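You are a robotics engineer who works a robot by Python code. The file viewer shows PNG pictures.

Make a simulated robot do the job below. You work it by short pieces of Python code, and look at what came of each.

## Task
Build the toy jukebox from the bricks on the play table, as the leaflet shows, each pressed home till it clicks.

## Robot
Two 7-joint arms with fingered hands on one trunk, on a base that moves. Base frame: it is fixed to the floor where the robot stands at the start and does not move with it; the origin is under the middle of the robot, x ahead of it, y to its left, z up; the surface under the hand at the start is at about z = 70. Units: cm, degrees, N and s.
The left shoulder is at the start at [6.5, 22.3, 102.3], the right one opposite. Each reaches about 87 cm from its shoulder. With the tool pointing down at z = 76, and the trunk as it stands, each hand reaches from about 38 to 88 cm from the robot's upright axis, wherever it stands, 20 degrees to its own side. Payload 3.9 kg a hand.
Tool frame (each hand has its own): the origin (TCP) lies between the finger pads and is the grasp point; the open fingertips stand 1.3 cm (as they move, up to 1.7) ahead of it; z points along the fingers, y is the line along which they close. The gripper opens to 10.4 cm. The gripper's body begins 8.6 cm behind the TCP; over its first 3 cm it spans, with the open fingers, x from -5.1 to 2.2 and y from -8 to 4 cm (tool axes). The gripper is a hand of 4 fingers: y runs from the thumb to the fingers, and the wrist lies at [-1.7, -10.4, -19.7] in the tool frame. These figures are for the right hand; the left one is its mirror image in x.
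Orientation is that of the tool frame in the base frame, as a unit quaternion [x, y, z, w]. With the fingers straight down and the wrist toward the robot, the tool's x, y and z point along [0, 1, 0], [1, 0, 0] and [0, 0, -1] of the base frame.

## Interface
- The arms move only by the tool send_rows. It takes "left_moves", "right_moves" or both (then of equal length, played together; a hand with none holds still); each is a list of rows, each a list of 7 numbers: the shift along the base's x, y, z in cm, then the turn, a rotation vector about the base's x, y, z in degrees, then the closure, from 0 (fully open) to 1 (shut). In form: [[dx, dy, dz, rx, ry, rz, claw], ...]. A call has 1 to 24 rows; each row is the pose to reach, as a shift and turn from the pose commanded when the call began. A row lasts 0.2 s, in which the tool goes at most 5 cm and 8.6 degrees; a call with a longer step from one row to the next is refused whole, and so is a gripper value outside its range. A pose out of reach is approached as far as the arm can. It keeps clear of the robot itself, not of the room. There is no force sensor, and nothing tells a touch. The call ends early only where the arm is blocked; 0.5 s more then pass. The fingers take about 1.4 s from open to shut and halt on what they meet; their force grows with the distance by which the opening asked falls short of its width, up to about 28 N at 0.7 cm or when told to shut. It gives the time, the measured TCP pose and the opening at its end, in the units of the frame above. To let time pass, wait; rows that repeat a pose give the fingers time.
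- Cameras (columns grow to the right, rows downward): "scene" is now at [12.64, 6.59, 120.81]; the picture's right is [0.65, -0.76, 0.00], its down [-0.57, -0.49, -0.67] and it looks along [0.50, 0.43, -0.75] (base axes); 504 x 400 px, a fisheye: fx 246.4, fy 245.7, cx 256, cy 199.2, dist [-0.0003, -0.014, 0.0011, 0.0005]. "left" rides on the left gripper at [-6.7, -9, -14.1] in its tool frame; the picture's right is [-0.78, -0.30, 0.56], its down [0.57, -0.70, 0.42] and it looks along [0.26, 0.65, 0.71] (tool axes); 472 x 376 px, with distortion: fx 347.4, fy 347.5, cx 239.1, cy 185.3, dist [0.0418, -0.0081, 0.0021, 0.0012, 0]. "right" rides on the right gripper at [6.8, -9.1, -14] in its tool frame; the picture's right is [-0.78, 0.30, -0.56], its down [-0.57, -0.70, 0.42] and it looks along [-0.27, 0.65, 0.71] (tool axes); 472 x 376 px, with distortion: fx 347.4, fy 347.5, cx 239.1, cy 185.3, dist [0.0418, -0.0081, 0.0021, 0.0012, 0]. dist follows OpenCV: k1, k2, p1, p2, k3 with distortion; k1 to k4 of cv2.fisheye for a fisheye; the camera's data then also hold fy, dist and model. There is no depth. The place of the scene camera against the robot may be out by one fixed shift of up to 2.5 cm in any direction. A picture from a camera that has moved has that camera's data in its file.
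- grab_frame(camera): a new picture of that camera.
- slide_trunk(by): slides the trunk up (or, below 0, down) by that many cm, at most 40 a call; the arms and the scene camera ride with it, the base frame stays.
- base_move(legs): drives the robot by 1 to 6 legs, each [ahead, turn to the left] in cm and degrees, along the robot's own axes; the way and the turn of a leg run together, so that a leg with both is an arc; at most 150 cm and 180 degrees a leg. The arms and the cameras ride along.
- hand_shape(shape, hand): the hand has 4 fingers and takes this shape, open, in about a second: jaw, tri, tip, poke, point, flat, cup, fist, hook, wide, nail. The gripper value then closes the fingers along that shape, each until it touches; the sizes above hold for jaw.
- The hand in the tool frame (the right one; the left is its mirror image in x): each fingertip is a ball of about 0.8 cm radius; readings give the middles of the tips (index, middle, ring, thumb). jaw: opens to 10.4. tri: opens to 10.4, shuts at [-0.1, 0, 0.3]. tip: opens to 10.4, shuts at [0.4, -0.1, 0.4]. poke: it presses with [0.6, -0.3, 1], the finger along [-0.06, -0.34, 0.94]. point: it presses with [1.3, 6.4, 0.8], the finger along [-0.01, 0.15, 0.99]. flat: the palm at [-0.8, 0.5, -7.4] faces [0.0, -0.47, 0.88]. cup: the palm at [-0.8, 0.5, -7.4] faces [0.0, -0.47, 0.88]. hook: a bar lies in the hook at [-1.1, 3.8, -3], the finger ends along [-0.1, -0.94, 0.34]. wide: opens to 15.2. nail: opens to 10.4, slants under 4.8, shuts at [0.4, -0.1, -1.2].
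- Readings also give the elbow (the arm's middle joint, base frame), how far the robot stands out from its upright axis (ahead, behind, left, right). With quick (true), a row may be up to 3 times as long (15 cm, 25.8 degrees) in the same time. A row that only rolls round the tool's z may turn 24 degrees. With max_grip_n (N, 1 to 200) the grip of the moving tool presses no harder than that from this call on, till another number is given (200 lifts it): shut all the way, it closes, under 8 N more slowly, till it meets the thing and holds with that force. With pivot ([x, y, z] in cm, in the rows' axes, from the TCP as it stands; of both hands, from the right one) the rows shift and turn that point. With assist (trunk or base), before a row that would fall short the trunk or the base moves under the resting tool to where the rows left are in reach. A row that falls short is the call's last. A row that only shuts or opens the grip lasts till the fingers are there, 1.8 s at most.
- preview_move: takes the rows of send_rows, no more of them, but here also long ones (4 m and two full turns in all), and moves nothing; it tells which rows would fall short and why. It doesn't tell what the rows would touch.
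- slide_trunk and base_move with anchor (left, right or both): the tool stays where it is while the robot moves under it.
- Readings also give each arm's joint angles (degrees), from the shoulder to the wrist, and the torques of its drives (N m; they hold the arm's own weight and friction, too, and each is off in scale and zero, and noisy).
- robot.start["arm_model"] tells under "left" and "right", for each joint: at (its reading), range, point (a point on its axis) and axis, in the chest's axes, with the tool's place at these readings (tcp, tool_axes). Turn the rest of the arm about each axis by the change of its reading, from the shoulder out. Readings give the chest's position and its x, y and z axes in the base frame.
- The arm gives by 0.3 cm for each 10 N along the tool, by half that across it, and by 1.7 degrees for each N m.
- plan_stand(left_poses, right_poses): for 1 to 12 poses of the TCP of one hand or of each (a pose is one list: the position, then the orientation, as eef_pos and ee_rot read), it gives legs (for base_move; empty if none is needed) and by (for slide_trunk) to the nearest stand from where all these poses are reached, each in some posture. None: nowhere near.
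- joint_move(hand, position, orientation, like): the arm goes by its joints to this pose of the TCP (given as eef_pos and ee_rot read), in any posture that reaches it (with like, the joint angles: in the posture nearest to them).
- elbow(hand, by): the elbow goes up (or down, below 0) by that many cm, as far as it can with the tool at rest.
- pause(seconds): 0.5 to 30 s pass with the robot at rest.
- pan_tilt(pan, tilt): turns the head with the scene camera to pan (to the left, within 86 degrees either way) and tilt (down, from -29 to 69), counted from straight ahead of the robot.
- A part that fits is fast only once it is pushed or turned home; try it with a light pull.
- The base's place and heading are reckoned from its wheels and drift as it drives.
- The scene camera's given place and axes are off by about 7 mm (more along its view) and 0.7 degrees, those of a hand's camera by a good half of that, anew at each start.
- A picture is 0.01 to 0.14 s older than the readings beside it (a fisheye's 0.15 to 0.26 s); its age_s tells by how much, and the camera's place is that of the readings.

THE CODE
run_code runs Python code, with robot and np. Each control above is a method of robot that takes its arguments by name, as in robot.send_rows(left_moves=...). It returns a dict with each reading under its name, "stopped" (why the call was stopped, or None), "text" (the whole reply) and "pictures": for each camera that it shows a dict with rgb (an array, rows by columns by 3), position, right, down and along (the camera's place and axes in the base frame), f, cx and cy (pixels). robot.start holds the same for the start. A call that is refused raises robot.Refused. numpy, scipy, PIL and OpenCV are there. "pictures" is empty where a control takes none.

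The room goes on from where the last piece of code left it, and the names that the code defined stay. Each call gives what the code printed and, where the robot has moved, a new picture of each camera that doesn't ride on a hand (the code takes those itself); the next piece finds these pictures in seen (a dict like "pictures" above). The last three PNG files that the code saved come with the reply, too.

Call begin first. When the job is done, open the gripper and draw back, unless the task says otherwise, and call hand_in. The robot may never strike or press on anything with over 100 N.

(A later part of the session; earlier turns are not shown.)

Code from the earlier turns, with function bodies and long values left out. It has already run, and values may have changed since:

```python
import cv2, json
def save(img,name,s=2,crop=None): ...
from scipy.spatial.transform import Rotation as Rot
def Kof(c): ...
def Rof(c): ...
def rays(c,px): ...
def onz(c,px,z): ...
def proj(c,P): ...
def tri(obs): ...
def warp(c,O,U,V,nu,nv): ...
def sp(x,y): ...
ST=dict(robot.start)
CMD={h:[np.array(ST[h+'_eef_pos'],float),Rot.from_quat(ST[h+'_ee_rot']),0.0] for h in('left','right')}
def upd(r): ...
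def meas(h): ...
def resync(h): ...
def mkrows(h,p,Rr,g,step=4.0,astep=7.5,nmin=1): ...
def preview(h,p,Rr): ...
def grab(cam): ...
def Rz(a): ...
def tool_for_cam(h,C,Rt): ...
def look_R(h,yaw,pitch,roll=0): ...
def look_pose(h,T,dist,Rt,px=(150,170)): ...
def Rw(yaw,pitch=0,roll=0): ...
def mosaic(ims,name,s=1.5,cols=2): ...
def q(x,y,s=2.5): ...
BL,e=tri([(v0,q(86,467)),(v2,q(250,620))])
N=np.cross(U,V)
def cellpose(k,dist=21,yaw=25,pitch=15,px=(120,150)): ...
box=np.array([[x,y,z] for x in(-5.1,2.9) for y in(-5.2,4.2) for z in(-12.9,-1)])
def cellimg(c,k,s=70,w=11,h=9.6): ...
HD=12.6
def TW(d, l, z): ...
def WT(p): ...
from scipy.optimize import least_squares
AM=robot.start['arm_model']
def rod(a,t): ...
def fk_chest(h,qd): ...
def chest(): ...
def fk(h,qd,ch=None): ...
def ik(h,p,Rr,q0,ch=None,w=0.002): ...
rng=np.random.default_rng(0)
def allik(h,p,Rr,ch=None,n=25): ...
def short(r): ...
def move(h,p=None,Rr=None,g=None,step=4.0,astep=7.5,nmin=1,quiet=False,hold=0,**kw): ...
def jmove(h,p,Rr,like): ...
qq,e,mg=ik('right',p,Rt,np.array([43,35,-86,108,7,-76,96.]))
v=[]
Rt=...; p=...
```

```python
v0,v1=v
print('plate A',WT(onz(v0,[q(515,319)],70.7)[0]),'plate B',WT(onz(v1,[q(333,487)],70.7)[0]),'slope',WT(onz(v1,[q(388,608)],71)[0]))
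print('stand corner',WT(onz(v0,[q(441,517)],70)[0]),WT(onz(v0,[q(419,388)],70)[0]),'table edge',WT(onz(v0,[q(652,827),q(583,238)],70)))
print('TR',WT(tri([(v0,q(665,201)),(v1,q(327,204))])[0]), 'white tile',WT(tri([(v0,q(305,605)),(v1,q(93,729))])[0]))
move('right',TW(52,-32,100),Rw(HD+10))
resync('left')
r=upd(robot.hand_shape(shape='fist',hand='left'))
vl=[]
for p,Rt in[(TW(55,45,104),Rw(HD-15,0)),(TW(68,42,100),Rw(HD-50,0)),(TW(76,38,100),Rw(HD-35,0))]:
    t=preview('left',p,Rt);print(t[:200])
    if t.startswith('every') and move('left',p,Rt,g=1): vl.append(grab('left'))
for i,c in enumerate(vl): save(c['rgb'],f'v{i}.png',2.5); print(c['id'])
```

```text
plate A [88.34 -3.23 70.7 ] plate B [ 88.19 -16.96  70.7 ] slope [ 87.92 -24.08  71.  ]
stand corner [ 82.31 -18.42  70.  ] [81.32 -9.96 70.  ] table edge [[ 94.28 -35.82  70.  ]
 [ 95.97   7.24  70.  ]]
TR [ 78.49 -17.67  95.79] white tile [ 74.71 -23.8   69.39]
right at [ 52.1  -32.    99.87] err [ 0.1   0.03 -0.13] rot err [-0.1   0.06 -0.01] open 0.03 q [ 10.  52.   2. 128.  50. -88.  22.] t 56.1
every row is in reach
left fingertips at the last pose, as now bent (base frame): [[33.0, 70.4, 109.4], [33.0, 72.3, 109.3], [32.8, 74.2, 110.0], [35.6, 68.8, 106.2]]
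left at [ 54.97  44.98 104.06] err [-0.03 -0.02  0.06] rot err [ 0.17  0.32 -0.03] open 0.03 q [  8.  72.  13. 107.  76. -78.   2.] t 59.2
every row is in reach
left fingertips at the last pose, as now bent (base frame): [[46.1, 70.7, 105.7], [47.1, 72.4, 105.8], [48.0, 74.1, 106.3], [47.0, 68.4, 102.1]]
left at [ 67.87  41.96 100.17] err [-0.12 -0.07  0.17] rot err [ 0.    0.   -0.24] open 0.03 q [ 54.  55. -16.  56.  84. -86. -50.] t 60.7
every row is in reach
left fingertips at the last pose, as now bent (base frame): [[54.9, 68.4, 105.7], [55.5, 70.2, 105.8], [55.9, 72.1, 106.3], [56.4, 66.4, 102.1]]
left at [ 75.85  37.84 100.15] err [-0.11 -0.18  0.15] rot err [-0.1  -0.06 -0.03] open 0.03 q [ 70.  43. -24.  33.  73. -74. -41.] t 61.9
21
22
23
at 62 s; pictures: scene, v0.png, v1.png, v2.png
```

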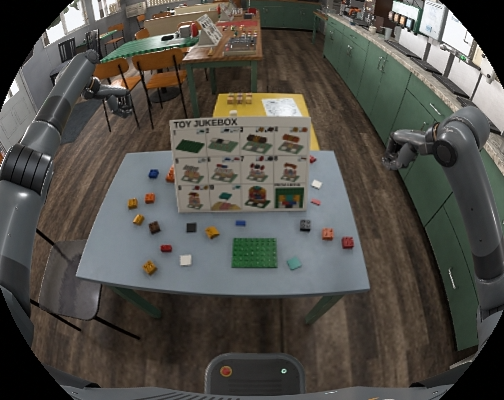

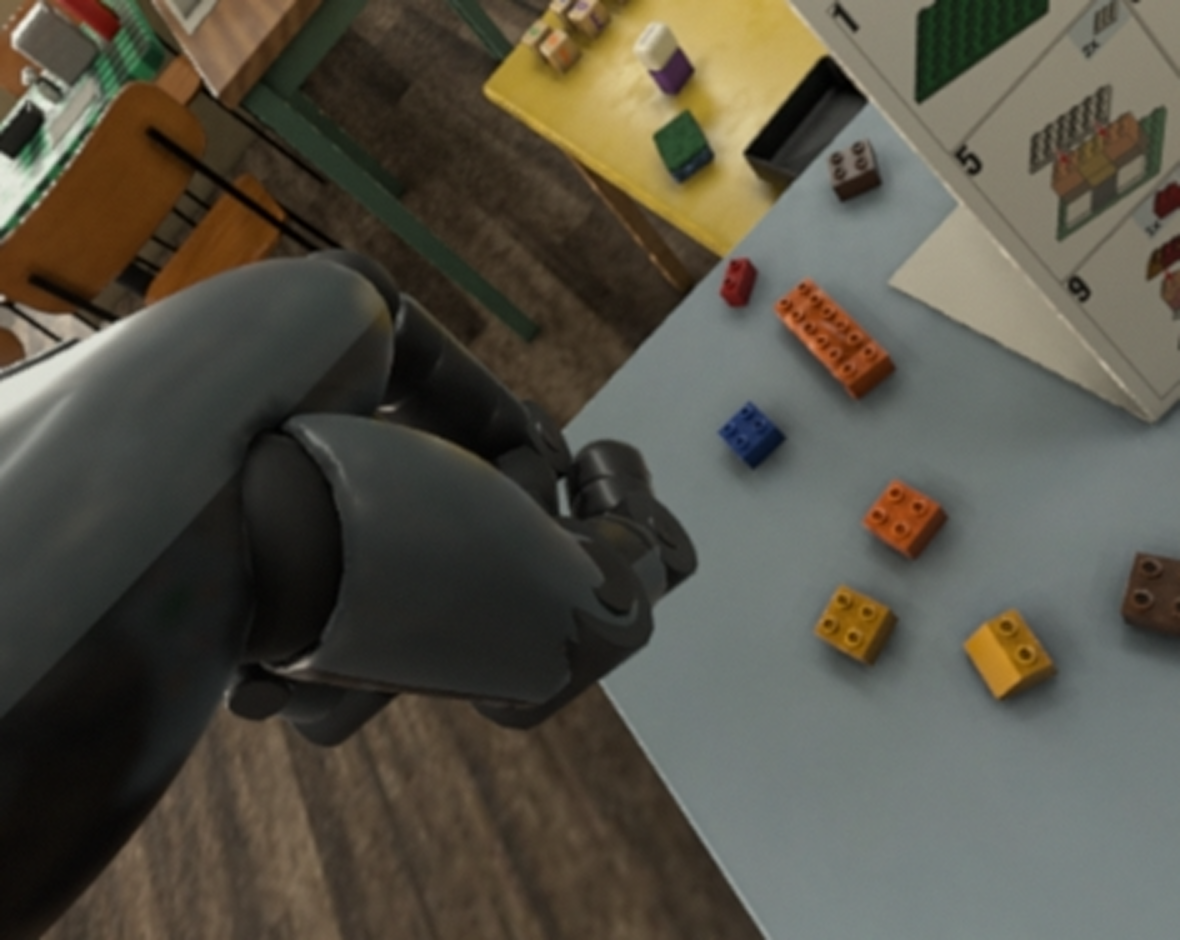

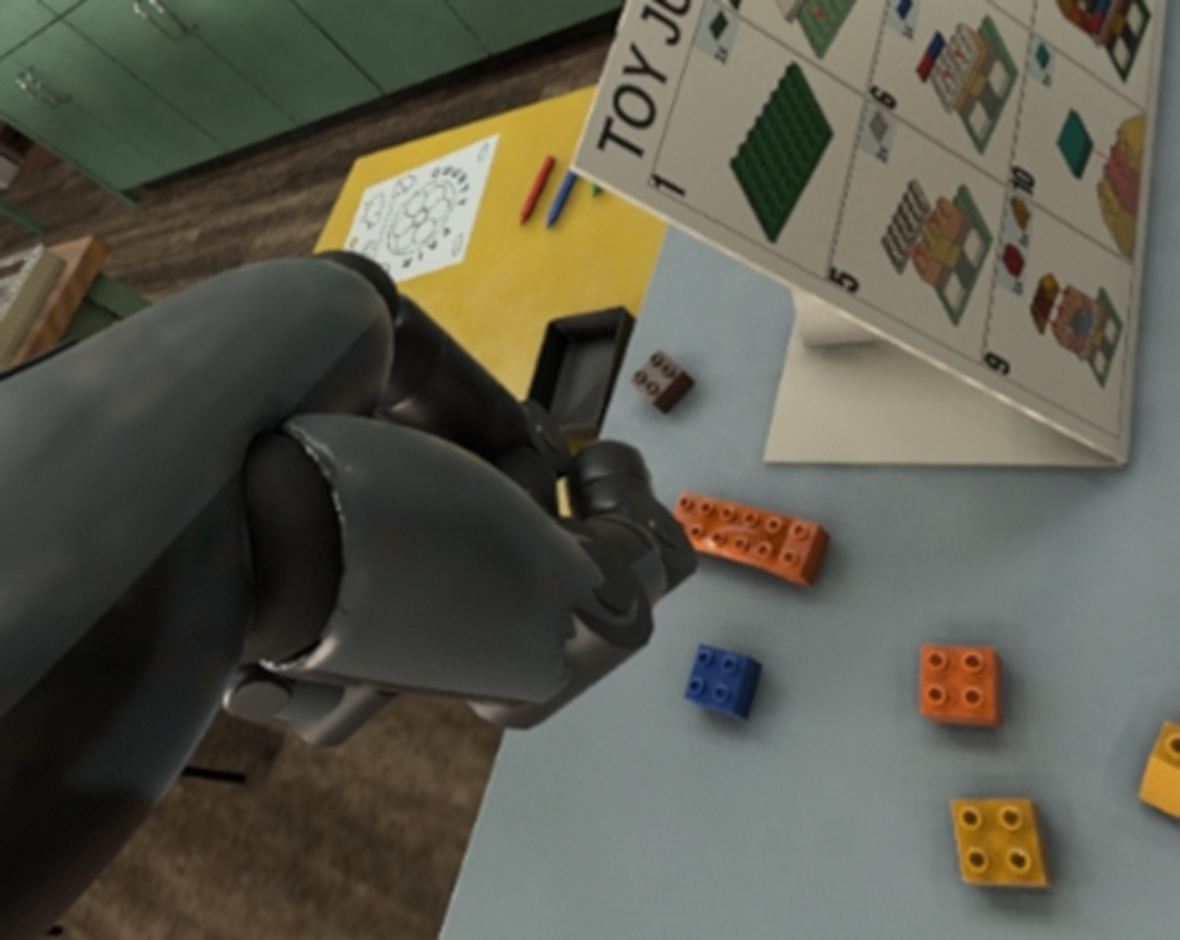

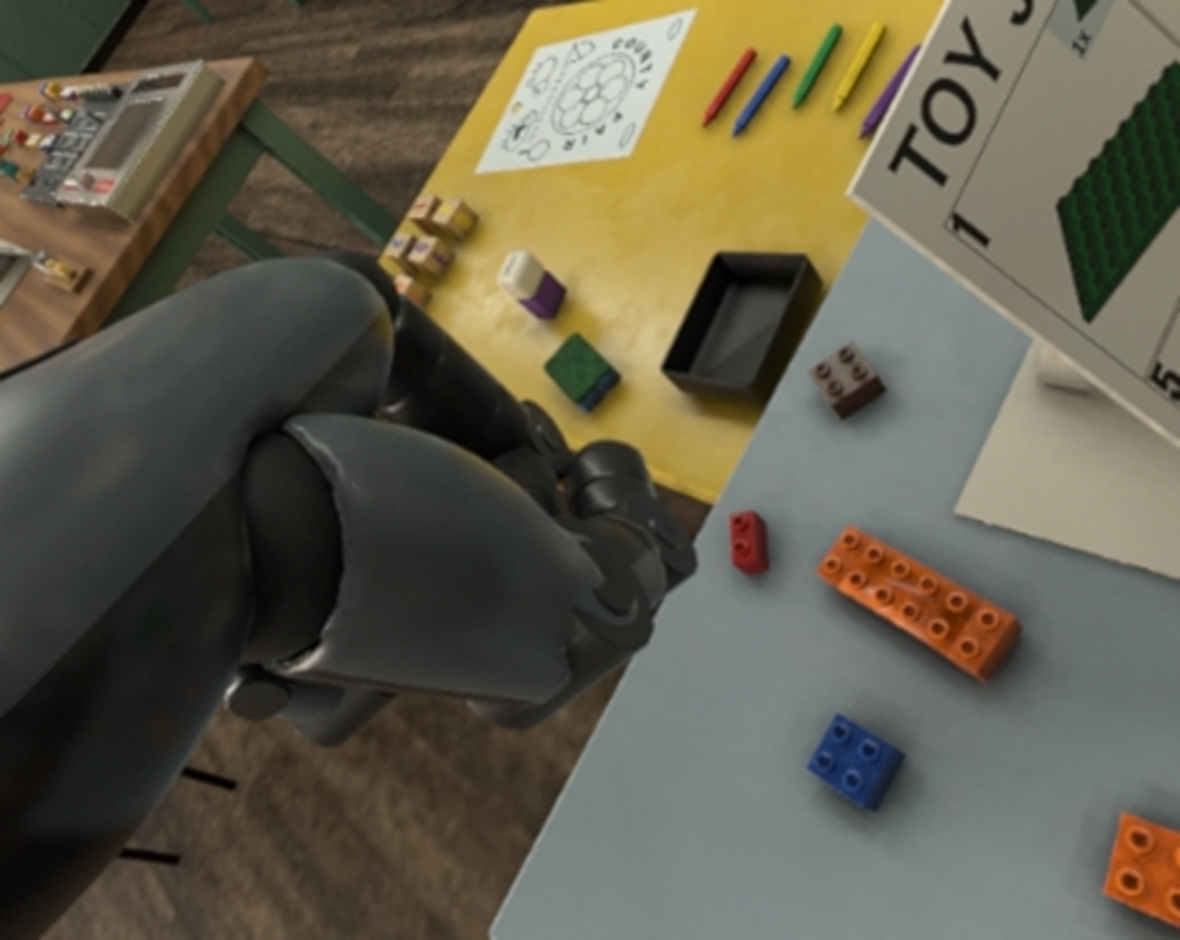

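```python
a,b,c=vl
for n,o in dict(brown2=[(a,q(853,160)),(b,q(657,374)),(c,q(840,373))],red12=[(a,q(738,272)),(c,q(743,535))],arch=[(a,q(830,332)),(c,q(912,592))],blue=[(a,q(747,428)),(b,q(713,676)),(c,q(847,757))],orange=[(a,q(900,513)),(b,q(955,680))],yel=[(a,q(850,620)),(b,q(995,840))],standL=[(a,q(890,285)),(b,q(765,462)),(c,q(956,513))],TL=[(b,q(572,170)),(c,q(847,193))],BL=[(a,q(1153,422)),(b,q(1125,465))]).items():
    P,e=tri(o);print(n,WT(P),e)
upd(robot.pause(seconds=0.5))
cs=grab('scene')
for n,px in dict(plate=(765,758),teal=(883,790),black22=(917,677),orangeR=(983,703),red22=(1044,728),redtile=(948,606),whiteR=(950,554),bluetile=(723,669),slope1=(638,696),blacktile=(576,683),whiteL=(558,781),red12=(499,745),yel1=(451,804),brown1=(464,682),slope2=(417,659),yel2=(399,610),orangeL=(451,595),blue=(461,521)).items():
    print(n,WT(onz(cs,[q(*px,3)],71)[0]))
```

```text
brown2 [91.79 17.58 70.92] [array([-0.3,  1.1]), array([-0.5, -0.3]), array([ 0.6, -0.8])]
red12 [92.46 29.08 71.42] [array([-0.7,  0.8]), array([ 0.7, -1.1])]
arch [82.21 28.93 71.22] [array([ 0.1, -0.1]), array([-0.1,  0.2])]
blue [81.76 37.57 71.28] [array([-0.6,  0.6]), array([ 0.3, -0.4]), array([ 0.1, -0.7])]
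orange [69.27 35.69 71.37] [array([-0.1,  0.5]), array([-0.2, -0.6])]
yel [66.85 42.12 71.55] [array([-0.2,  0.4]), array([-0.2, -0.7])]
standL [82.59 23.7  69.45] [array([-0.1,  0.2]), array([ 0. , -0.2]), array([-0.1, -0.1])]
TL [78.87 23.38 95.43] [array([-0.1,  0.1]), array([ 0.2, -0.2])]
BL [63.41 23.83 69.91] [array([-0.2,  0.8]), array([-0.4, -0.8])]
plate [48.57 -0.24 71.  ]
teal [ 44.74 -11.66  71.  ]
black22 [ 57.97 -16.65  71.  ]
orangeR [ 54.4  -23.46  71.  ]
red22 [ 50.94 -29.75  71.  ]
redtile [ 67.81 -21.72  71.  ]
whiteR [ 76.17 -23.43  71.  ]
bluetile [59.37  4.17 71.  ]
slope1 [55.92 13.08 71.  ]
blacktile [57.51 20.09 71.  ]
whiteL [45.69 20.39 71.  ]
red12 [49.57 27.46 71.  ]
yel1 [42.46 31.5  71.  ]
brown1 [57.39 33.32 71.  ]
slope2 [60.44 40.27 71.  ]
yel2 [67.85 45.16 71.  ]
orangeL [70.21 38.41 71.  ]
blue [83.43 40.78 71.  ]
at 62 s; pictures: scene
```

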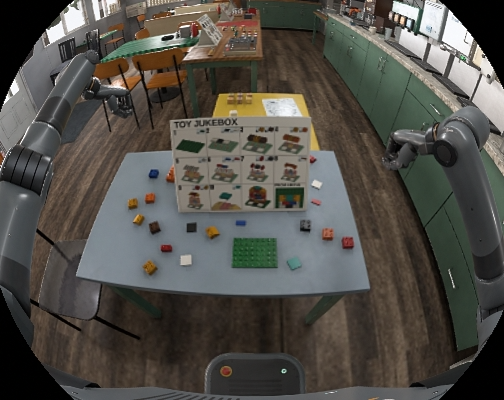

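```python
move('left',TW(48,42,100),Rw(HD-10))
PC=TW(47.8,-0.5,70.6)
CAL={'right':[]}
views=[(0,0,0,24,(150,170)),(0,0,0,30,(110,110)),(0,0,0,24,(110,250)),(30,0,0,24,(140,170)),(50,0,0,26,(150,130)),(-25,0,0,24,(140,170)),(-45,0,0,26,(120,200)),(0,-15,0,24,(140,170)),(0,10,0,27,(140,170)),(0,0,15,25,(140,170)),(0,0,-15,25,(140,170)),(10,-10,0,33,(220,80))]
plan=[]
for yaw,pit,rol,dist,px in views:
    Rt=Rw(HD+yaw,pit,rol);p,dw=look_pose('right',PC,dist,Rt,px)
    B=p+Rt.apply(box);print(WT(p),'low',B[:,2].min().round(1),'leaf',((B-BL)@N).min().round(1),preview('right',p,Rt)[:60].replace('\n',' '));plan.append((p,Rt))
```

```text
left at [ 47.8   42.15 100.24] err [-0.23  0.1   0.24] rot err [ 0.09 -0.4  -0.01] open 0.03 q [-13.  64.  25. 126.  68. -76.  11.] t 64.5
[42.82 -6.5  75.81] low 76.8 leaf 16.8 every row is in reach right fingertips at the last pose, as 
[ 37.81 -11.52  79.19] low 80.2 leaf 22.8 every row is in reach right fingertips at the last pose, as 
[47.81 -5.6  78.51] low 79.5 leaf 13.7 every row is in reach right fingertips at the last pose, as 
[47.01 -8.49 76.04] low 77.0 leaf 11.5 every row is in reach right fingertips at the last pose, as 
[ 48.47 -11.49  75.99] low 77.0 leaf 9.9 every row is in reach right fingertips at the last pose, as 
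[40.8  -4.44 76.04] low 77.0 leaf 17.9 every row is in reach right fingertips at the last pose, as 
[40.69 -2.42 79.03] low 80.0 leaf 19.5 every row is in reach right fingertips at the last pose, as 
[44.69 -7.03 77.07] low 76.9 leaf 15.1 every row is in reach right fingertips at the last pose, as 
[40.13 -6.97 77.27] low 77.4 leaf 20.4 every row is in reach right fingertips at the last pose, as 
[42.55 -8.41 74.96] low 74.6 leaf 16.0 every row is in reach right fingertips at the last pose, as 
[42.55 -5.17 78.33] low 78.5 leaf 17.8 every row is in reach right fingertips at the last pose, as 
[32.54 -8.69 78.75] low 79.0 leaf 26.0 every row is in reach right fingertips at the last pose, as
at 64 s; pictures: scene
```

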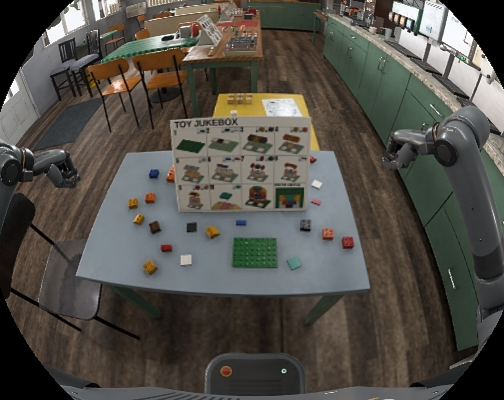

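```python
move('right',TW(44,-10,84),Rw(HD))
for p,Rt in plan:
    if not move('right',p,Rt,hold=2): break
    CAL['right'].append(grab('right'))
move('right',TW(44,-10,84),Rw(HD))
mosaic([c['rgb'] for c in CAL['right']],'a.png',0.85,4); save(CAL['right'][0]['rgb'],'b.png',4,(0,30,300,330))
```

```text
right at [ 44.13 -10.06  83.98] err [ 0.14 -0.03 -0.02] rot err [-0.02  0.16  0.06] open 0.03 q [  7.  34. -47. 131.  -3. -87.  57.] t 66.7
right at [42.92 -6.37 75.87] err [0.07 0.16 0.06] rot err [-0.09  0.07  0.06] open 0.03 q [  4.  29. -55. 118. -12. -77.  62.] t 67.8
right at [ 37.97 -11.56  79.06] err [ 0.17 -0.01 -0.13] rot err [-0.02  0.16  0.06] open 0.03 q [ -6.  40. -52. 134. -13. -78.  62.] t 68.9
right at [47.77 -5.52 78.43] err [-0.06  0.07 -0.08] rot err [-0.02  0.16  0.06] open 0.03 q [ 13.  26. -52. 114.  -6. -80.  60.] t 70.2
right at [47.04 -8.52 76.06] err [ 0.04 -0.02  0.02] rot err [ 0.1  -0.05  0.01] open 0.03 q [ 13.  43. -51. 118.  16. -57.  34.] t 71.6
right at [ 48.53 -11.47  75.92] err [ 0.05  0.04 -0.07] rot err [ 0.06 -0.25  0.11] open 0.03 q [ 21.  54. -53. 116.  43. -46.   9.] t 72.7
right at [40.64 -4.42 76.06] err [-0.16 -0.02  0.02] rot err [ 0.32 -0.04 -0.03] open 0.03 q [  1.  15. -57. 111. -28. -94.  80.] t 75.3
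right at [40.67 -2.28 79.03] err [-0.05  0.13  0.  ] rot err [ 0.05  0.16 -0.21] open 0.03 q [   4.    2.  -55.  104.  -35. -109.   90.] t 76.5
right at [44.81 -7.01 76.88] err [ 0.11  0.04 -0.19] rot err [ 0.09 -0.03 -0.16] open 0.03 q [  8.  18. -43. 113.   3. -91.  48.] t 78.5
right at [40.22 -6.86 77.18] err [ 0.06  0.13 -0.09] rot err [ 0.14 -0.03 -0.2 ] open 0.03 q [ -9.  28. -54. 122. -32. -69.  63.] t 80.2
right at [42.44 -8.43 75.03] err [-0.1  -0.05  0.07] rot err [ 0.06 -0.2   0.14] open 0.03 q [ -7.  33. -44. 122.  -4. -58.  60.] t 81.3
right at [42.43 -5.17 78.31] err [-0.11 -0.03 -0.02] rot err [-0.03 -0.15 -0.05] open 0.03 q [ 10.  20. -60. 113. -21. -94.  55.] t 82.9
right at [32.52 -8.6  78.73] err [-0.04  0.08 -0.02] rot err [ 0.14  0.13 -0.09] open 0.03 q [ -9.  35. -53. 137.  -7. -85.  48.] t 84.1
right at [43.9  -9.89 83.99] err [-0.12  0.08 -0.01] rot err [ 0.14  0.18 -0.1 ] open 0.03 q [  3.  28. -44. 130.  -6. -87.  51.] t 85.3
at 85 s; pictures: scene, a.png, b.png
```

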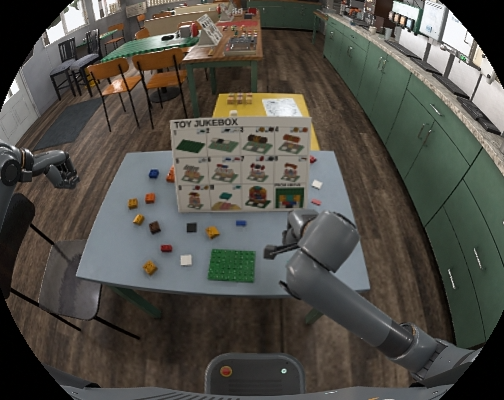

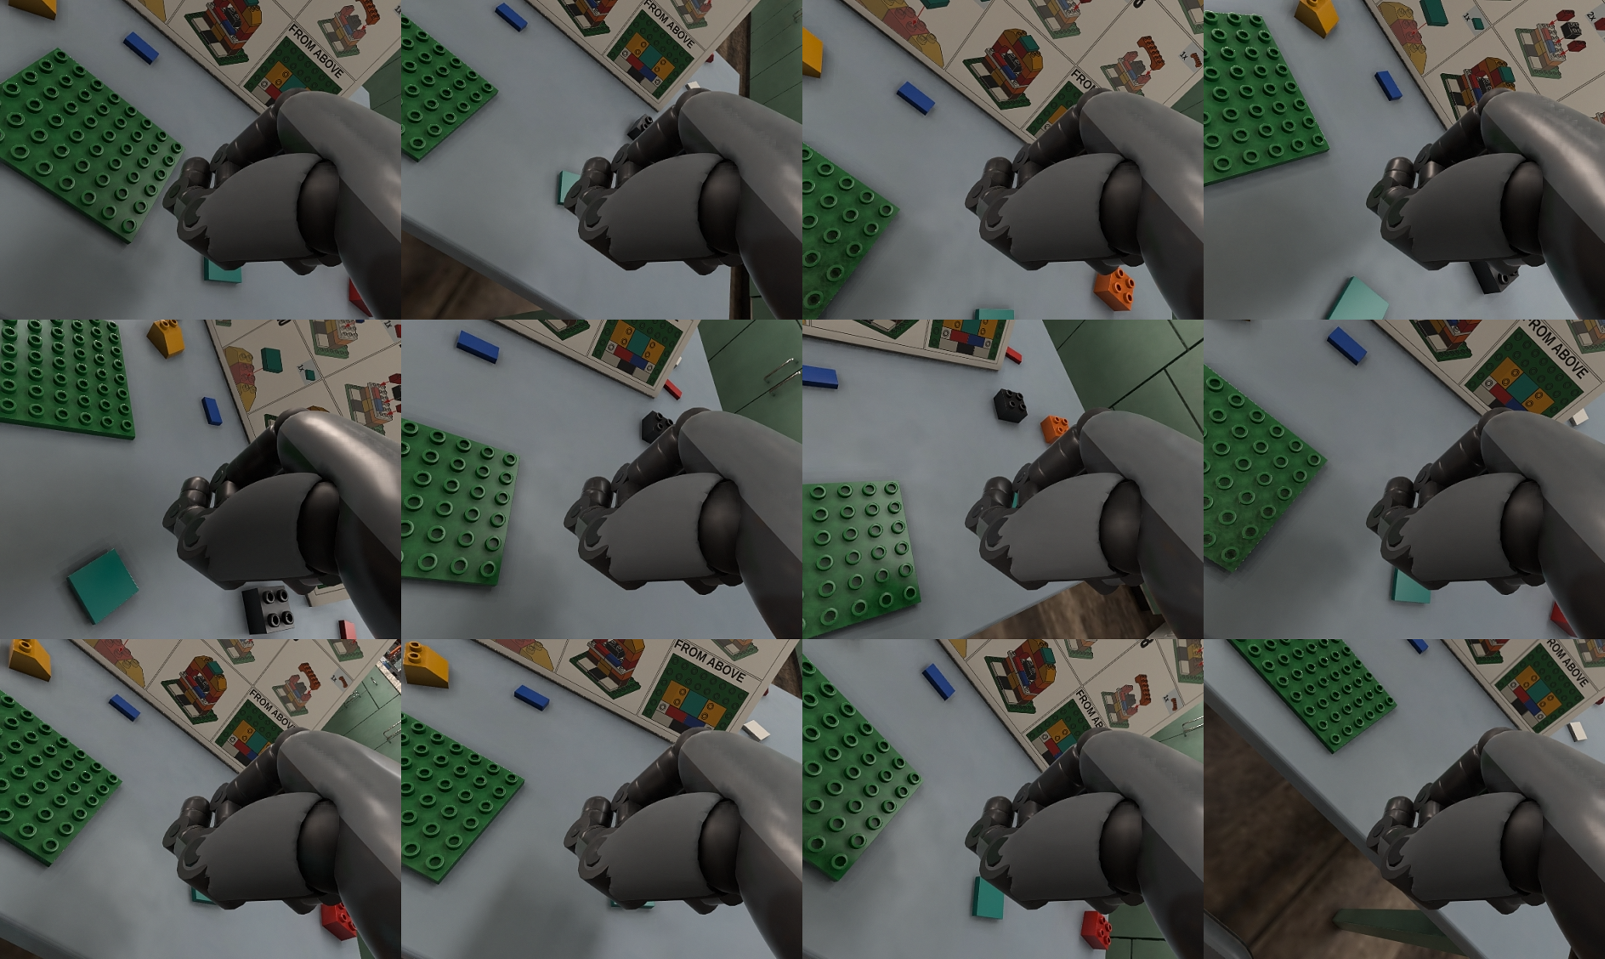

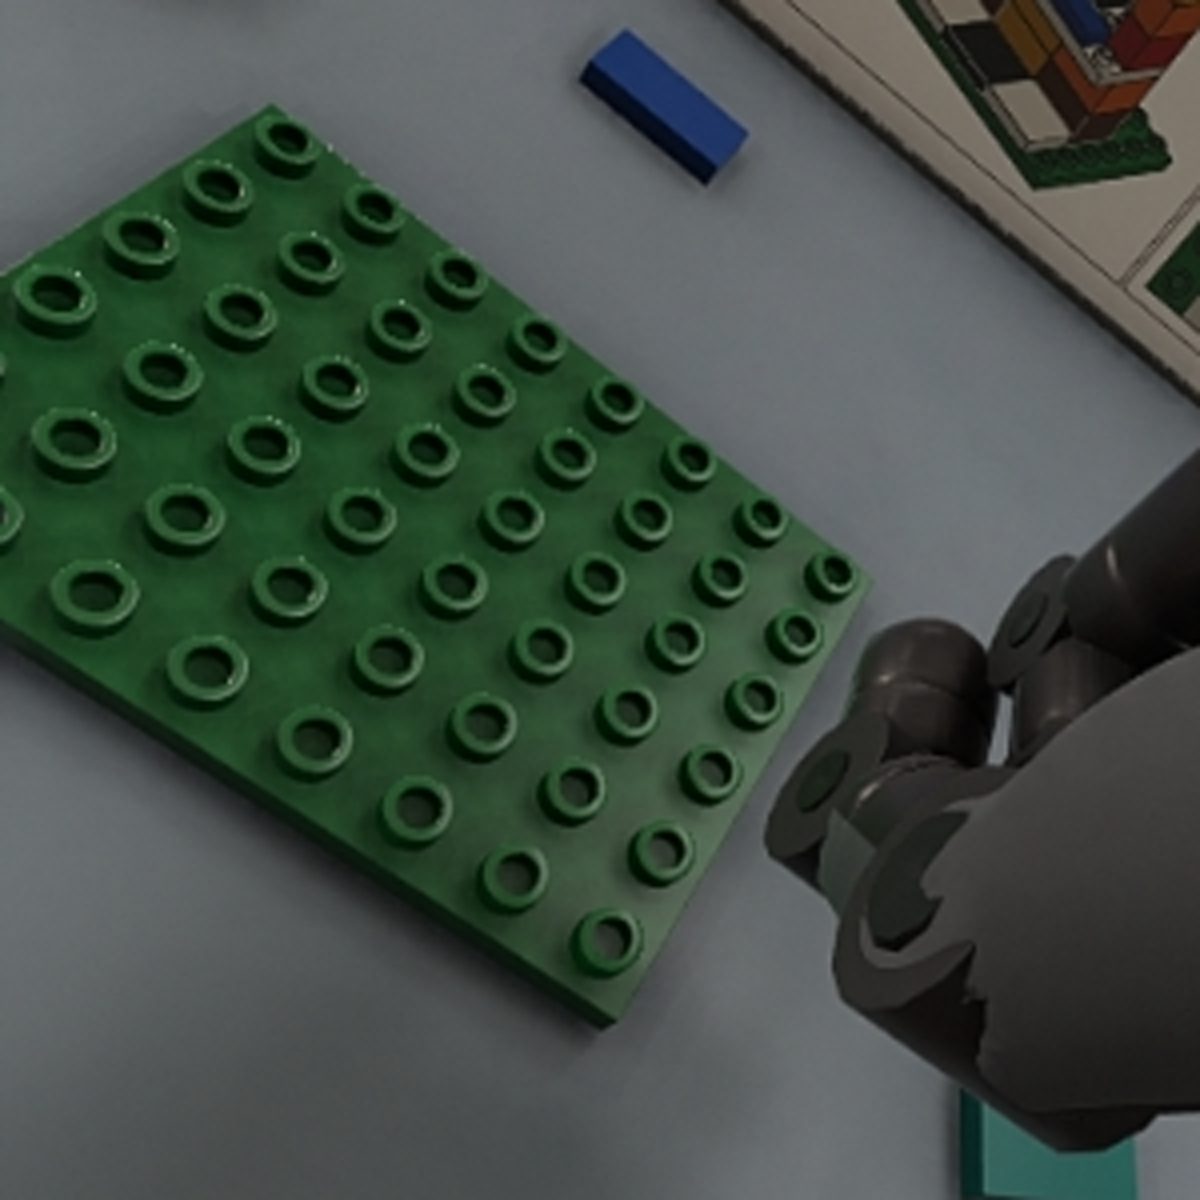

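```python
ims=[]
for c in CAL['right']:
    s=14
    im=warp(c,TW(64,18,70.3),Rz(HD).apply([0,-1/s,0]),Rz(HD).apply([-1/s,0,0]),34*s,28*s)
    for d in range(40,64,5): cv2.line(im,(0,(64-d)*s),(8,(64-d)*s),(255,255,0),1)
    for l in range(-15,18,5): cv2.line(im,((18-l)*s,0),((18-l)*s,20 if l==0 else 8),(255,255,0),1)
    ims.append(im); print(WT(c['position']),c['age_s'])
mosaic(ims,'a.png',0.85,4)
print(ST['text'])
```

```text
[33.98  0.37 89.79] 0.072
[28.98 -4.78 93.21] 0.068
[38.9   1.32 92.46] 0.085
[35.68 -7.15 90.11] 0.101
[ 37.41 -14.07  89.88] 0.101
[35.58  5.43 90.12] 0.1
[39.14  8.82 93.02] 0.1
[39.74 -0.15 92.87] 0.1
[28.83 -0.15 89.49] 0.082
[33.48 -5.45 90.26] 0.099
[33.44  5.04 90.03] 0.082
[25.08 -3.11 94.24] 0.082
time: 85.3
left_eef_pos: [27.48, 66.66, 100.19]
left_ee_rot: [0.692, 0.722, 0.001, 0.001]
left_opening: 0.03
left_shape: fist
left_fingertips: [[-0.82, -0.46, -5.48], [1.08, -0.67, -5.58], [3.08, -0.99, -6.1], [-2.13, 1.61, -1.91]]
left_joint angles: [-12.9, 64.6, 24.6, 125.9, 68.2, -76.1, 11.1]
left_joint torques: [7.05, 10.9, 6.87, 1.43, -0.71, 0.72, -0.08]
left_elbow: [-15.8, 64.06, 106.89]
right_eef_pos: [35.0, 15.12, 83.99]
right_ee_rot: [0.626, 0.78, 0.0, -0.002]
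right_opening: 0.03
right_shape: fist
right_fingertips: [[0.8, -0.54, -5.61], [-1.16, -0.68, -5.64], [-3.01, -0.86, -6.22], [2.14, 1.53, -1.83]]
right_joint angles: [3.1, 28.5, -44.0, 130.0, -5.9, -87.2, 51.2]
right_joint torques: [7.51, 0.54, 2.9, 7.09, -1.19, 0.49, 0.01]
right_elbow: [7.19, -16.31, 91.62]
right joints allow a turn about the tool's z of: [60.0, -260.0]
trunk travel left (down, up): [-63.3, 30.7]
robot x, y, heading: [-10.01, 15.22, 12.1]
stands out: [52.3, 24.1, 56.4, 41.8]
chest position: [-10.31, 14.99, 118.05]
chest axes: [[0.9785, 0.2064, -0.0001], [-0.2064, 0.9785, -0.0002], [0.0001, 0.0002, 1.0]]
head pan, tilt: [0.0, 50.1]
at 85 s; pictures: a.png
```

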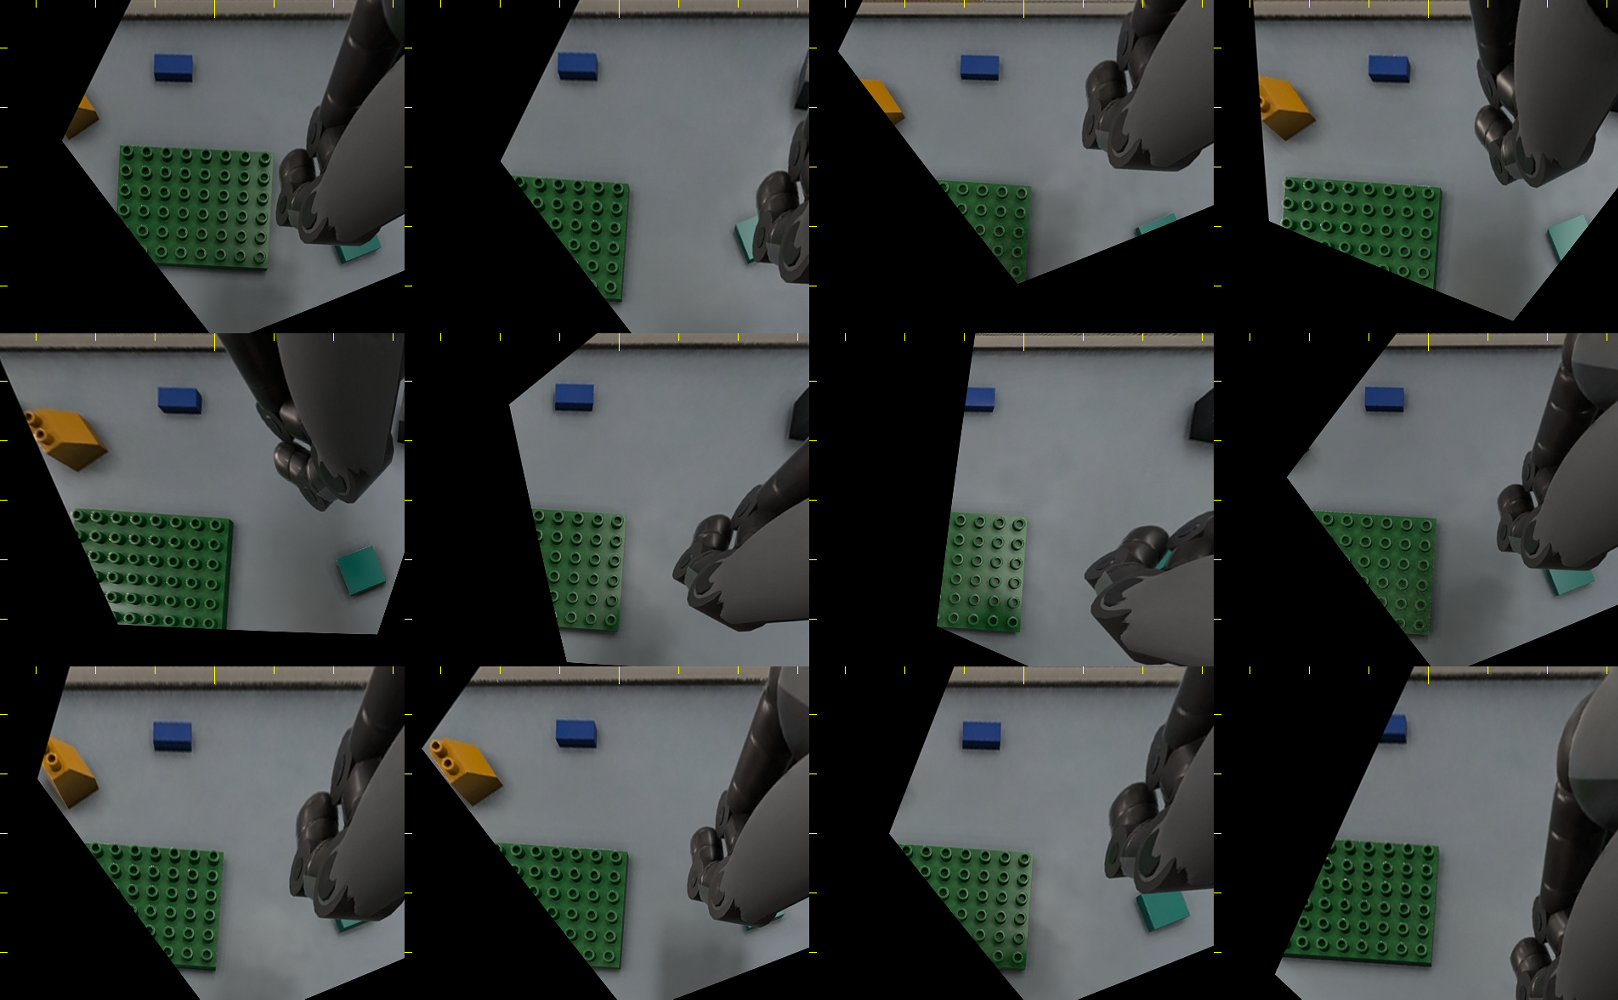

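```python
src=r'''
import numpy as np, cv2
from scipy.spatial.transform import Rotation as Rot
from scipy.optimize import least_squares
from scipy.ndimage import map_coordinates
DIM=dict(P=1.6,gap=0.01,HB=1.92,HP=0.64,SR=0.48,SI=0.30,SH=0.36,lip=0.34)
def T4(R=None,t=(0,0,0)):
    M=np.eye(4)
    if R is not None: M[:3,:3]=R.as_matrix() if isinstance(R,Rot) else R
    M[:3,3]=t; return M
def ap(T,P): return np.asarray(P,float)@T[:3,:3].T+T[:3,3]
def inv(T): return np.linalg.inv(T)
def dT(x): return T4(Rot.from_rotvec(np.radians(x[3:6])),x[:3])
def vec(T): return np.r_[T[:3,3],np.degrees(Rot.from_matrix(T[:3,:3]).as_rotvec())]
class Piece:
    def __init__(s,nx,ny,kind):
        s.nx,s.ny,s.kind=nx,ny,kind; P=DIM['P']
        s.h=DIM['HP'] if kind in('tile','plate') else DIM['HB']
        a=nx*P/2-DIM['gap'];b=ny*P/2-DIM['gap'];h=s.h;s.a,s.b=a,b
        prof=[(-a,0),(a,0),(a,h),(-a,h)]
        if kind=='slope': prof=[(-a,0),(a,0),(a,DIM['lip']),(0,h),(-a,h)]
        n=len(prof);pl=[];s.edges=[]
        nr=[]
        for i in range(n):
            p,q=np.array(prof[i]),np.array(prof[(i+1)%n]);d=q-p;nn=np.array([d[1],0,-d[0]]);nn/=np.linalg.norm(nn);nr.append(nn);pl.append(np.r_[nn,nn@[p[0],0,p[1]]])
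        pl+=[np.array([0,1,0,b]),np.array([0,-1,0,b])];s.planes=np.array(pl)
        for i in range(n):
            p,q=prof[i],prof[(i+1)%n]
            s.edges.append(((p[0],-b,p[1]),(p[0],b,p[1]),nr[i-1],nr[i]))
            for sg in(-1,1):
                if kind=='arch' and i==0:
                    s.edges.append(((-a,sg*b,0),(-a+P,sg*b,0),nr[0],np.array([0,sg,0.])));s.edges.append(((a-P,sg*b,0),(a,sg*b,0),nr[0],np.array([0,sg,0.])))
                else: s.edges.append(((p[0],sg*b,p[1]),(q[0],sg*b,q[1]),nr[i],np.array([0,sg,0.])))
        st=[((i-(nx-1)/2)*P,(j-(ny-1)/2)*P,h) for i in range(nx) for j in range(ny)]
        if kind=='tile': st=[]
        if kind=='slope': st=[x for x in st if x[0]<0]
        s.studs=np.array(st).reshape(-1,3)
        E=[]
        for k,(p,q,n1,n2) in enumerate(s.edges):
            p,q=np.array(p,float),np.array(q,float);L=np.linalg.norm(q-p);m=max(1,int((L-0.2)/0.13))
            for t in (0.1+(np.arange(m)+0.5)/m*(L-0.2))/L: E.append(np.r_[p+t*(q-p),(q-p)/L,n1,n2,k])
        s.E=np.array(E)
def blocked(C,X,objs,eps=0.025):
    out=np.zeros(len(X),bool)
    for pc,T in objs:
        Ti=inv(T);c=ap(Ti,C);x=ap(Ti,X);d=x-c
        den=d@pc.planes[:,:3].T;num=(pc.planes[:,3]-eps-pc.planes[:,:3]@c)[None]
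        with np.errstate(divide='ignore',invalid='ignore'): t=num/den
        t0=np.where(den<0,t,0).max(1);t1=np.where(den>0,t,1).min(1)
        out|=(np.maximum(t0,0)<np.minimum(t1,1))
        if len(pc.studs):
            o=c[None,:2]-pc.studs[:,:2];A=(d[:,:2]**2).sum(1)[:,None]+1e-12;B=d[:,:2]@o.T;Cc=((o**2).sum(1)-(DIM['SR']-eps)**2)[None]
            D=B*B-A*Cc;sq=np.sqrt(np.maximum(D,0));a0=(-B-sq)/A;a1=(-B+sq)/A
            z0=(pc.h-c[2])/d[:,2];z1=(pc.h+DIM['SH']-eps-c[2])/d[:,2];lo=np.minimum(z0,z1)[:,None];hi=np.maximum(z0,z1)[:,None]
            out|=((D>0)&(np.maximum(np.maximum(a0,lo),0)<np.minimum(np.minimum(a1,hi),1))).any(1)
    return out
def pcam(c,X):
    z=np.maximum(X[:,2],1e-3)
    if c['model']=='fisheye':
        r=np.hypot(X[:,0],X[:,1]); th=np.arctan2(r,X[:,2]); k=c['dist']
        td=th*(1+k[0]*th**2+k[1]*th**4+k[2]*th**6+k[3]*th**8); s=td/np.maximum(r,1e-9);x=X[:,0]*s;y=X[:,1]*s
    else:
        a=X[:,0]/z;b=X[:,1]/z;r2=np.minimum(a*a+b*b,3.0);k1,k2,p1,p2,k3=c['dist'];f=1+k1*r2+k2*r2**2+k3*r2**3
        x=a*f+2*p1*a*b+p2*(r2+2*a*a); y=b*f+p1*(r2+2*b*b)+2*p2*a*b
    return np.c_[c['f']*x+c['cx'],c['fy']*y+c['cy']]
def unproj(c,px):
    K=np.array([[c['f'],0,c['cx']],[0,c['fy'],c['cy']],[0,0,1.]]);px=np.array(px,float).reshape(-1,1,2)
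    n=(cv2.fisheye.undistortPoints if c['model']=='fisheye' else cv2.undistortPoints)(px,K,np.array(c['dist'],float)).reshape(-1,2)
    return np.c_[n,np.ones(len(n))]
def okpx(c,u,m=3):
    H,W=c['rgb'].shape[:2];ok=(u[:,0]>m)&(u[:,0]<W-1-m)&(u[:,1]>m)&(u[:,1]<H-1-m)
    if c.get('mask') is not None:
        ui=np.clip(np.round(u).astype(int),0,[W-1,H-1]);ok&=~c['mask'][ui[:,1],ui[:,0]]
    return ok
def prep(c):
    if 'f32' not in c:
        c['f32']=c['rgb'].astype(np.float32);c['gray']=np.log(c['f32'].mean(2)+25)
def edge_obs(c,Tc,pc,T,occ,rad,thr=2.5):
    prep(c);C=Tc[:3,3];E=pc.E;X=ap(T,E[:,:3]);R=T[:3,:3];v=C-X;v/=np.linalg.norm(v,axis=1)[:,None]
    f1=(E[:,6:9]@R.T*v).sum(1);f2=(E[:,9:12]@R.T*v).sum(1)
    vis=(np.maximum(f1,f2)>0.05)&~((np.minimum(f1,f2)>-0.02)&(np.minimum(f1,f2)<0.1))
    vis&=~blocked(C,X,occ)
    Ti=inv(Tc);u=pcam(c,ap(Ti,X));u2=pcam(c,ap(Ti,X+0.02*E[:,3:6]@R.T));t=u2-u;t/=np.linalg.norm(t,axis=1)[:,None]+1e-9;n=np.c_[-t[:,1],t[:,0]]
    vis&=okpx(c,u,rad+2)&okpx(c,u+n*2)&okpx(c,u-n*2)
    idx=np.where(vis)[0]
    if not len(idx): return np.zeros((0,3)),np.zeros((0,2)),np.zeros((0,2)),np.zeros(0),idx
    u,n,t=u[idx],n[idx],t[idx];s=np.arange(-rad-1,rad+1.01,0.25)
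    prof=0
    for o in(-1.2,0,1.2):
        pp=u[:,None]+n[:,None]*s[None,:,None]+t[:,None]*o
        prof=prof+np.stack([map_coordinates(c['f32'][...,k],[pp[...,1],pp[...,0]],order=1,mode='nearest') for k in range(3)],-1)/3
    g=np.linalg.norm(prof[:,6:]-prof[:,:-6],axis=2)/1.5;sg=s[3:-3]
    from scipy.ndimage import gaussian_filter1d
    g=gaussian_filter1d(g,1.5,axis=1,mode='nearest')
    pk=(g[:,1:-1]>=g[:,:-2])&(g[:,1:-1]>g[:,2:]);sc=np.where(pk,g[:,1:-1]*np.exp(-0.5*(sg[1:-1]/(0.7*rad))**2),0)
    j=sc.argmax(1)+1;ii=np.arange(len(j));gm=g[ii,j];a,b=g[ii,j-1],g[ii,j+1]
    off=sg[j]+0.25*0.5*(a-b)/np.minimum(a-2*gm+b,-1e-6)
    ok=(sc.max(1)>0)&(gm>thr)&(np.abs(off)<=rad)
    return E[idx,:3][ok],(u+n*off[:,None])[ok],n[ok],np.minimum(1,gm[ok]/10),idx[ok]
def stud_render(c,Tco,s,x0,y0,w,ss=3):
    g=(np.arange(w*ss)+0.5)/ss-0.5;xx,yy=np.meshgrid(x0+g,y0+g)
    d=unproj(c,np.c_[xx.ravel(),yy.ravel()])@Tco[:3,:3].T;C=Tco[:3,3]-s
    pt=C[:2]+d[:,:2]*((DIM['SH']-C[2])/d[:,2])[:,None];pb=C[:2]+d[:,:2]*((0-C[2])/d[:,2])[:,None]
    rt=np.linalg.norm(pt,axis=1);rb=np.linalg.norm(pb,axis=1);dd=pb-pt;tt=np.clip(-(pt*dd).sum(1)/((dd*dd).sum(1)+1e-9),0,1);rm=np.linalg.norm(pt+dd*tt[:,None],axis=1)
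    v=np.where(rt<DIM['SI'],np.where(rb<DIM['SI'],0.65,0.45),np.where(rt<DIM['SR'],1.1,np.where(rm<DIM['SR'],0.55,0.85)))
    m=(rt<DIM['SR']+0.1)
    f=lambda a:a.reshape(w,ss,w,ss).mean((1,3)).astype(np.float32)
    return cv2.GaussianBlur(f(v),(0,0),0.9 if c.get('cam')=='left' else 0.55),f(m.astype(float))
def stud_obs(c,Tc,pc,T,occ,rad,minsc=0.5):
    prep(c);out=[]
    if len(pc.studs):
        C=Tc[:3,3];Ti=inv(Tc);top=pc.studs+[0,0,DIM['SH']];u=pcam(c,ap(Ti@T,top));ok=okpx(c,u)
        for a in np.arange(8)*np.pi/4:
            X=ap(T,top+np.array([np.cos(a),np.sin(a),0])*DIM['SR']+[0,0,0.01]);ok&=~blocked(C,X,occ)&okpx(c,pcam(c,ap(Ti,X)))
        Tco=inv(T)@Tc;H,W=c['gray'].shape
        for i in np.where(ok)[0]:
            dist=np.linalg.norm(ap(T,top[i])-C);hw=int(c['f']*0.68/dist)+1;w=2*hw+1;x0,y0=np.round(u[i]).astype(int)-hw;r=int(np.ceil(rad))
            if x0-r<0 or y0-r<0 or x0+w+r>W or y0+w+r>H: continue
            tp,m=stud_render(c,Tco,pc.studs[i],x0,y0,w);tp=(tp-(tp*m).sum()/m.sum())*m
            I=c['gray'][y0-r:y0+w+r,x0-r:x0+w+r].astype(np.float32);I=I-I.mean()
            cc=lambda a,b:cv2.matchTemplate(a,b,cv2.TM_CCORR)
            var=cc(I*I,m)-cc(I,m)**2/m.sum();sc=cc(I,tp)/np.sqrt(np.maximum(var,1e-6)*(tp*tp/np.maximum(m,1e-3)).sum())
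            y,x=np.unravel_index(sc.argmax(),sc.shape)
            if 0<x<2*r and 0<y<2*r and sc[y,x]>minsc:
                p=sc[y-1:y+2,x-1:x+2];gr=np.array([p[1,2]-p[1,0],p[2,1]-p[0,1]])/2;hxy=(p[2,2]+p[0,0]-p[0,2]-p[2,0])/4
                Hh=np.array([[p[1,0]-2*p[1,1]+p[1,2],hxy],[hxy,p[0,1]-2*p[1,1]+p[2,1]]]);o=np.clip(-np.linalg.lstsq(Hh,gr,rcond=None)[0],-.7,.7)
                out.append(np.r_[top[i],u[i]+[x-r,y-r]+o,sc[y,x]])
    return np.array(out).reshape(-1,6)
def draw(im,c,Tc,objs,occ,s,x0,y0,col=(255,255,0)):
    C=Tc[:3,3];Ti=inv(Tc)
    for pc,T in objs:
        E=pc.E;X=ap(T,E[:,:3]);v=C-X;R=T[:3,:3]
        vis=np.maximum((E[:,6:9]@R.T*v).sum(1),(E[:,9:12]@R.T*v).sum(1))>0
        X=X[vis]
        if len(pc.studs):
            a=np.arange(12)*np.pi/6;ring=np.c_[np.cos(a),np.sin(a),0*a]*DIM['SR']+[0,0,DIM['SH']+0.005]
            X=np.vstack([X,ap(T,(pc.studs[:,None]+ring[None]).reshape(-1,3))])
        X=X[~blocked(C,X,occ)]
        if not len(X): continue
        for u in pcam(c,ap(Ti,X)):
            p=(u-[x0,y0]+0.5)*s-0.5
            if -5<p[0]<5000 and -5<p[1]<5000: cv2.circle(im,(int(p[0]*16),int(p[1]*16)),16,col,-1,cv2.LINE_AA,4)
'''
open('fitlib.py','w').write(src);exec(src)
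def camT0(c): return T4(Rof(c),c['position'])
HE={'right':np.eye(4),'left':np.eye(4),'scene':np.eye(4)}
def camT(c): return camT0(c)@HE[c['cam']]
def poseW(d,l,z,yaw): # piece frame: x to the right, y away from robot at yaw 0
    return T4(Rz(HD-90+yaw),TW(d,l,z))
def showW(T):
    Rr=Rz(-(HD-90)).as_matrix()@T[:3,:3];e=Rot.from_matrix(Rr).as_euler('xyz',degrees=True)
    return np.r_[WT(T[:3,3]),e[2],e[0],e[1]]
BASE=Piece(8,6,'plate')
def overlay(c,objs,Tc=None,s=4,crop=None,occ=None,cols=None,gain=1.4):
    Tc=camT(c) if Tc is None else Tc
    H,W=c['rgb'].shape[:2];x0,y0,x1,y1=crop or (0,0,W,H)
    im=cv2.resize(np.ascontiguousarray(c['rgb'][y0:y1,x0:x1]),None,fx=s,fy=s,interpolation=cv2.INTER_CUBIC)
    im=np.clip(255*(im/255.*gain)**0.9,0,255).astype(np.uint8)
    for i,o in enumerate(objs): draw(im,c,Tc,[o],occ or objs,s,x0,y0,(cols or [(255,255,0)]*99)[i])
    return im
Tb=poseW(44.3,5.75,69.7,-2.5)
mosaic([overlay(CAL['right'][i],[(BASE,Tb)],s=2.5,crop=(0,0,260,300)) for i in(1,3,5,11)],'a.png',1,2)
```

```text
at 85 s; pictures: a.png
```

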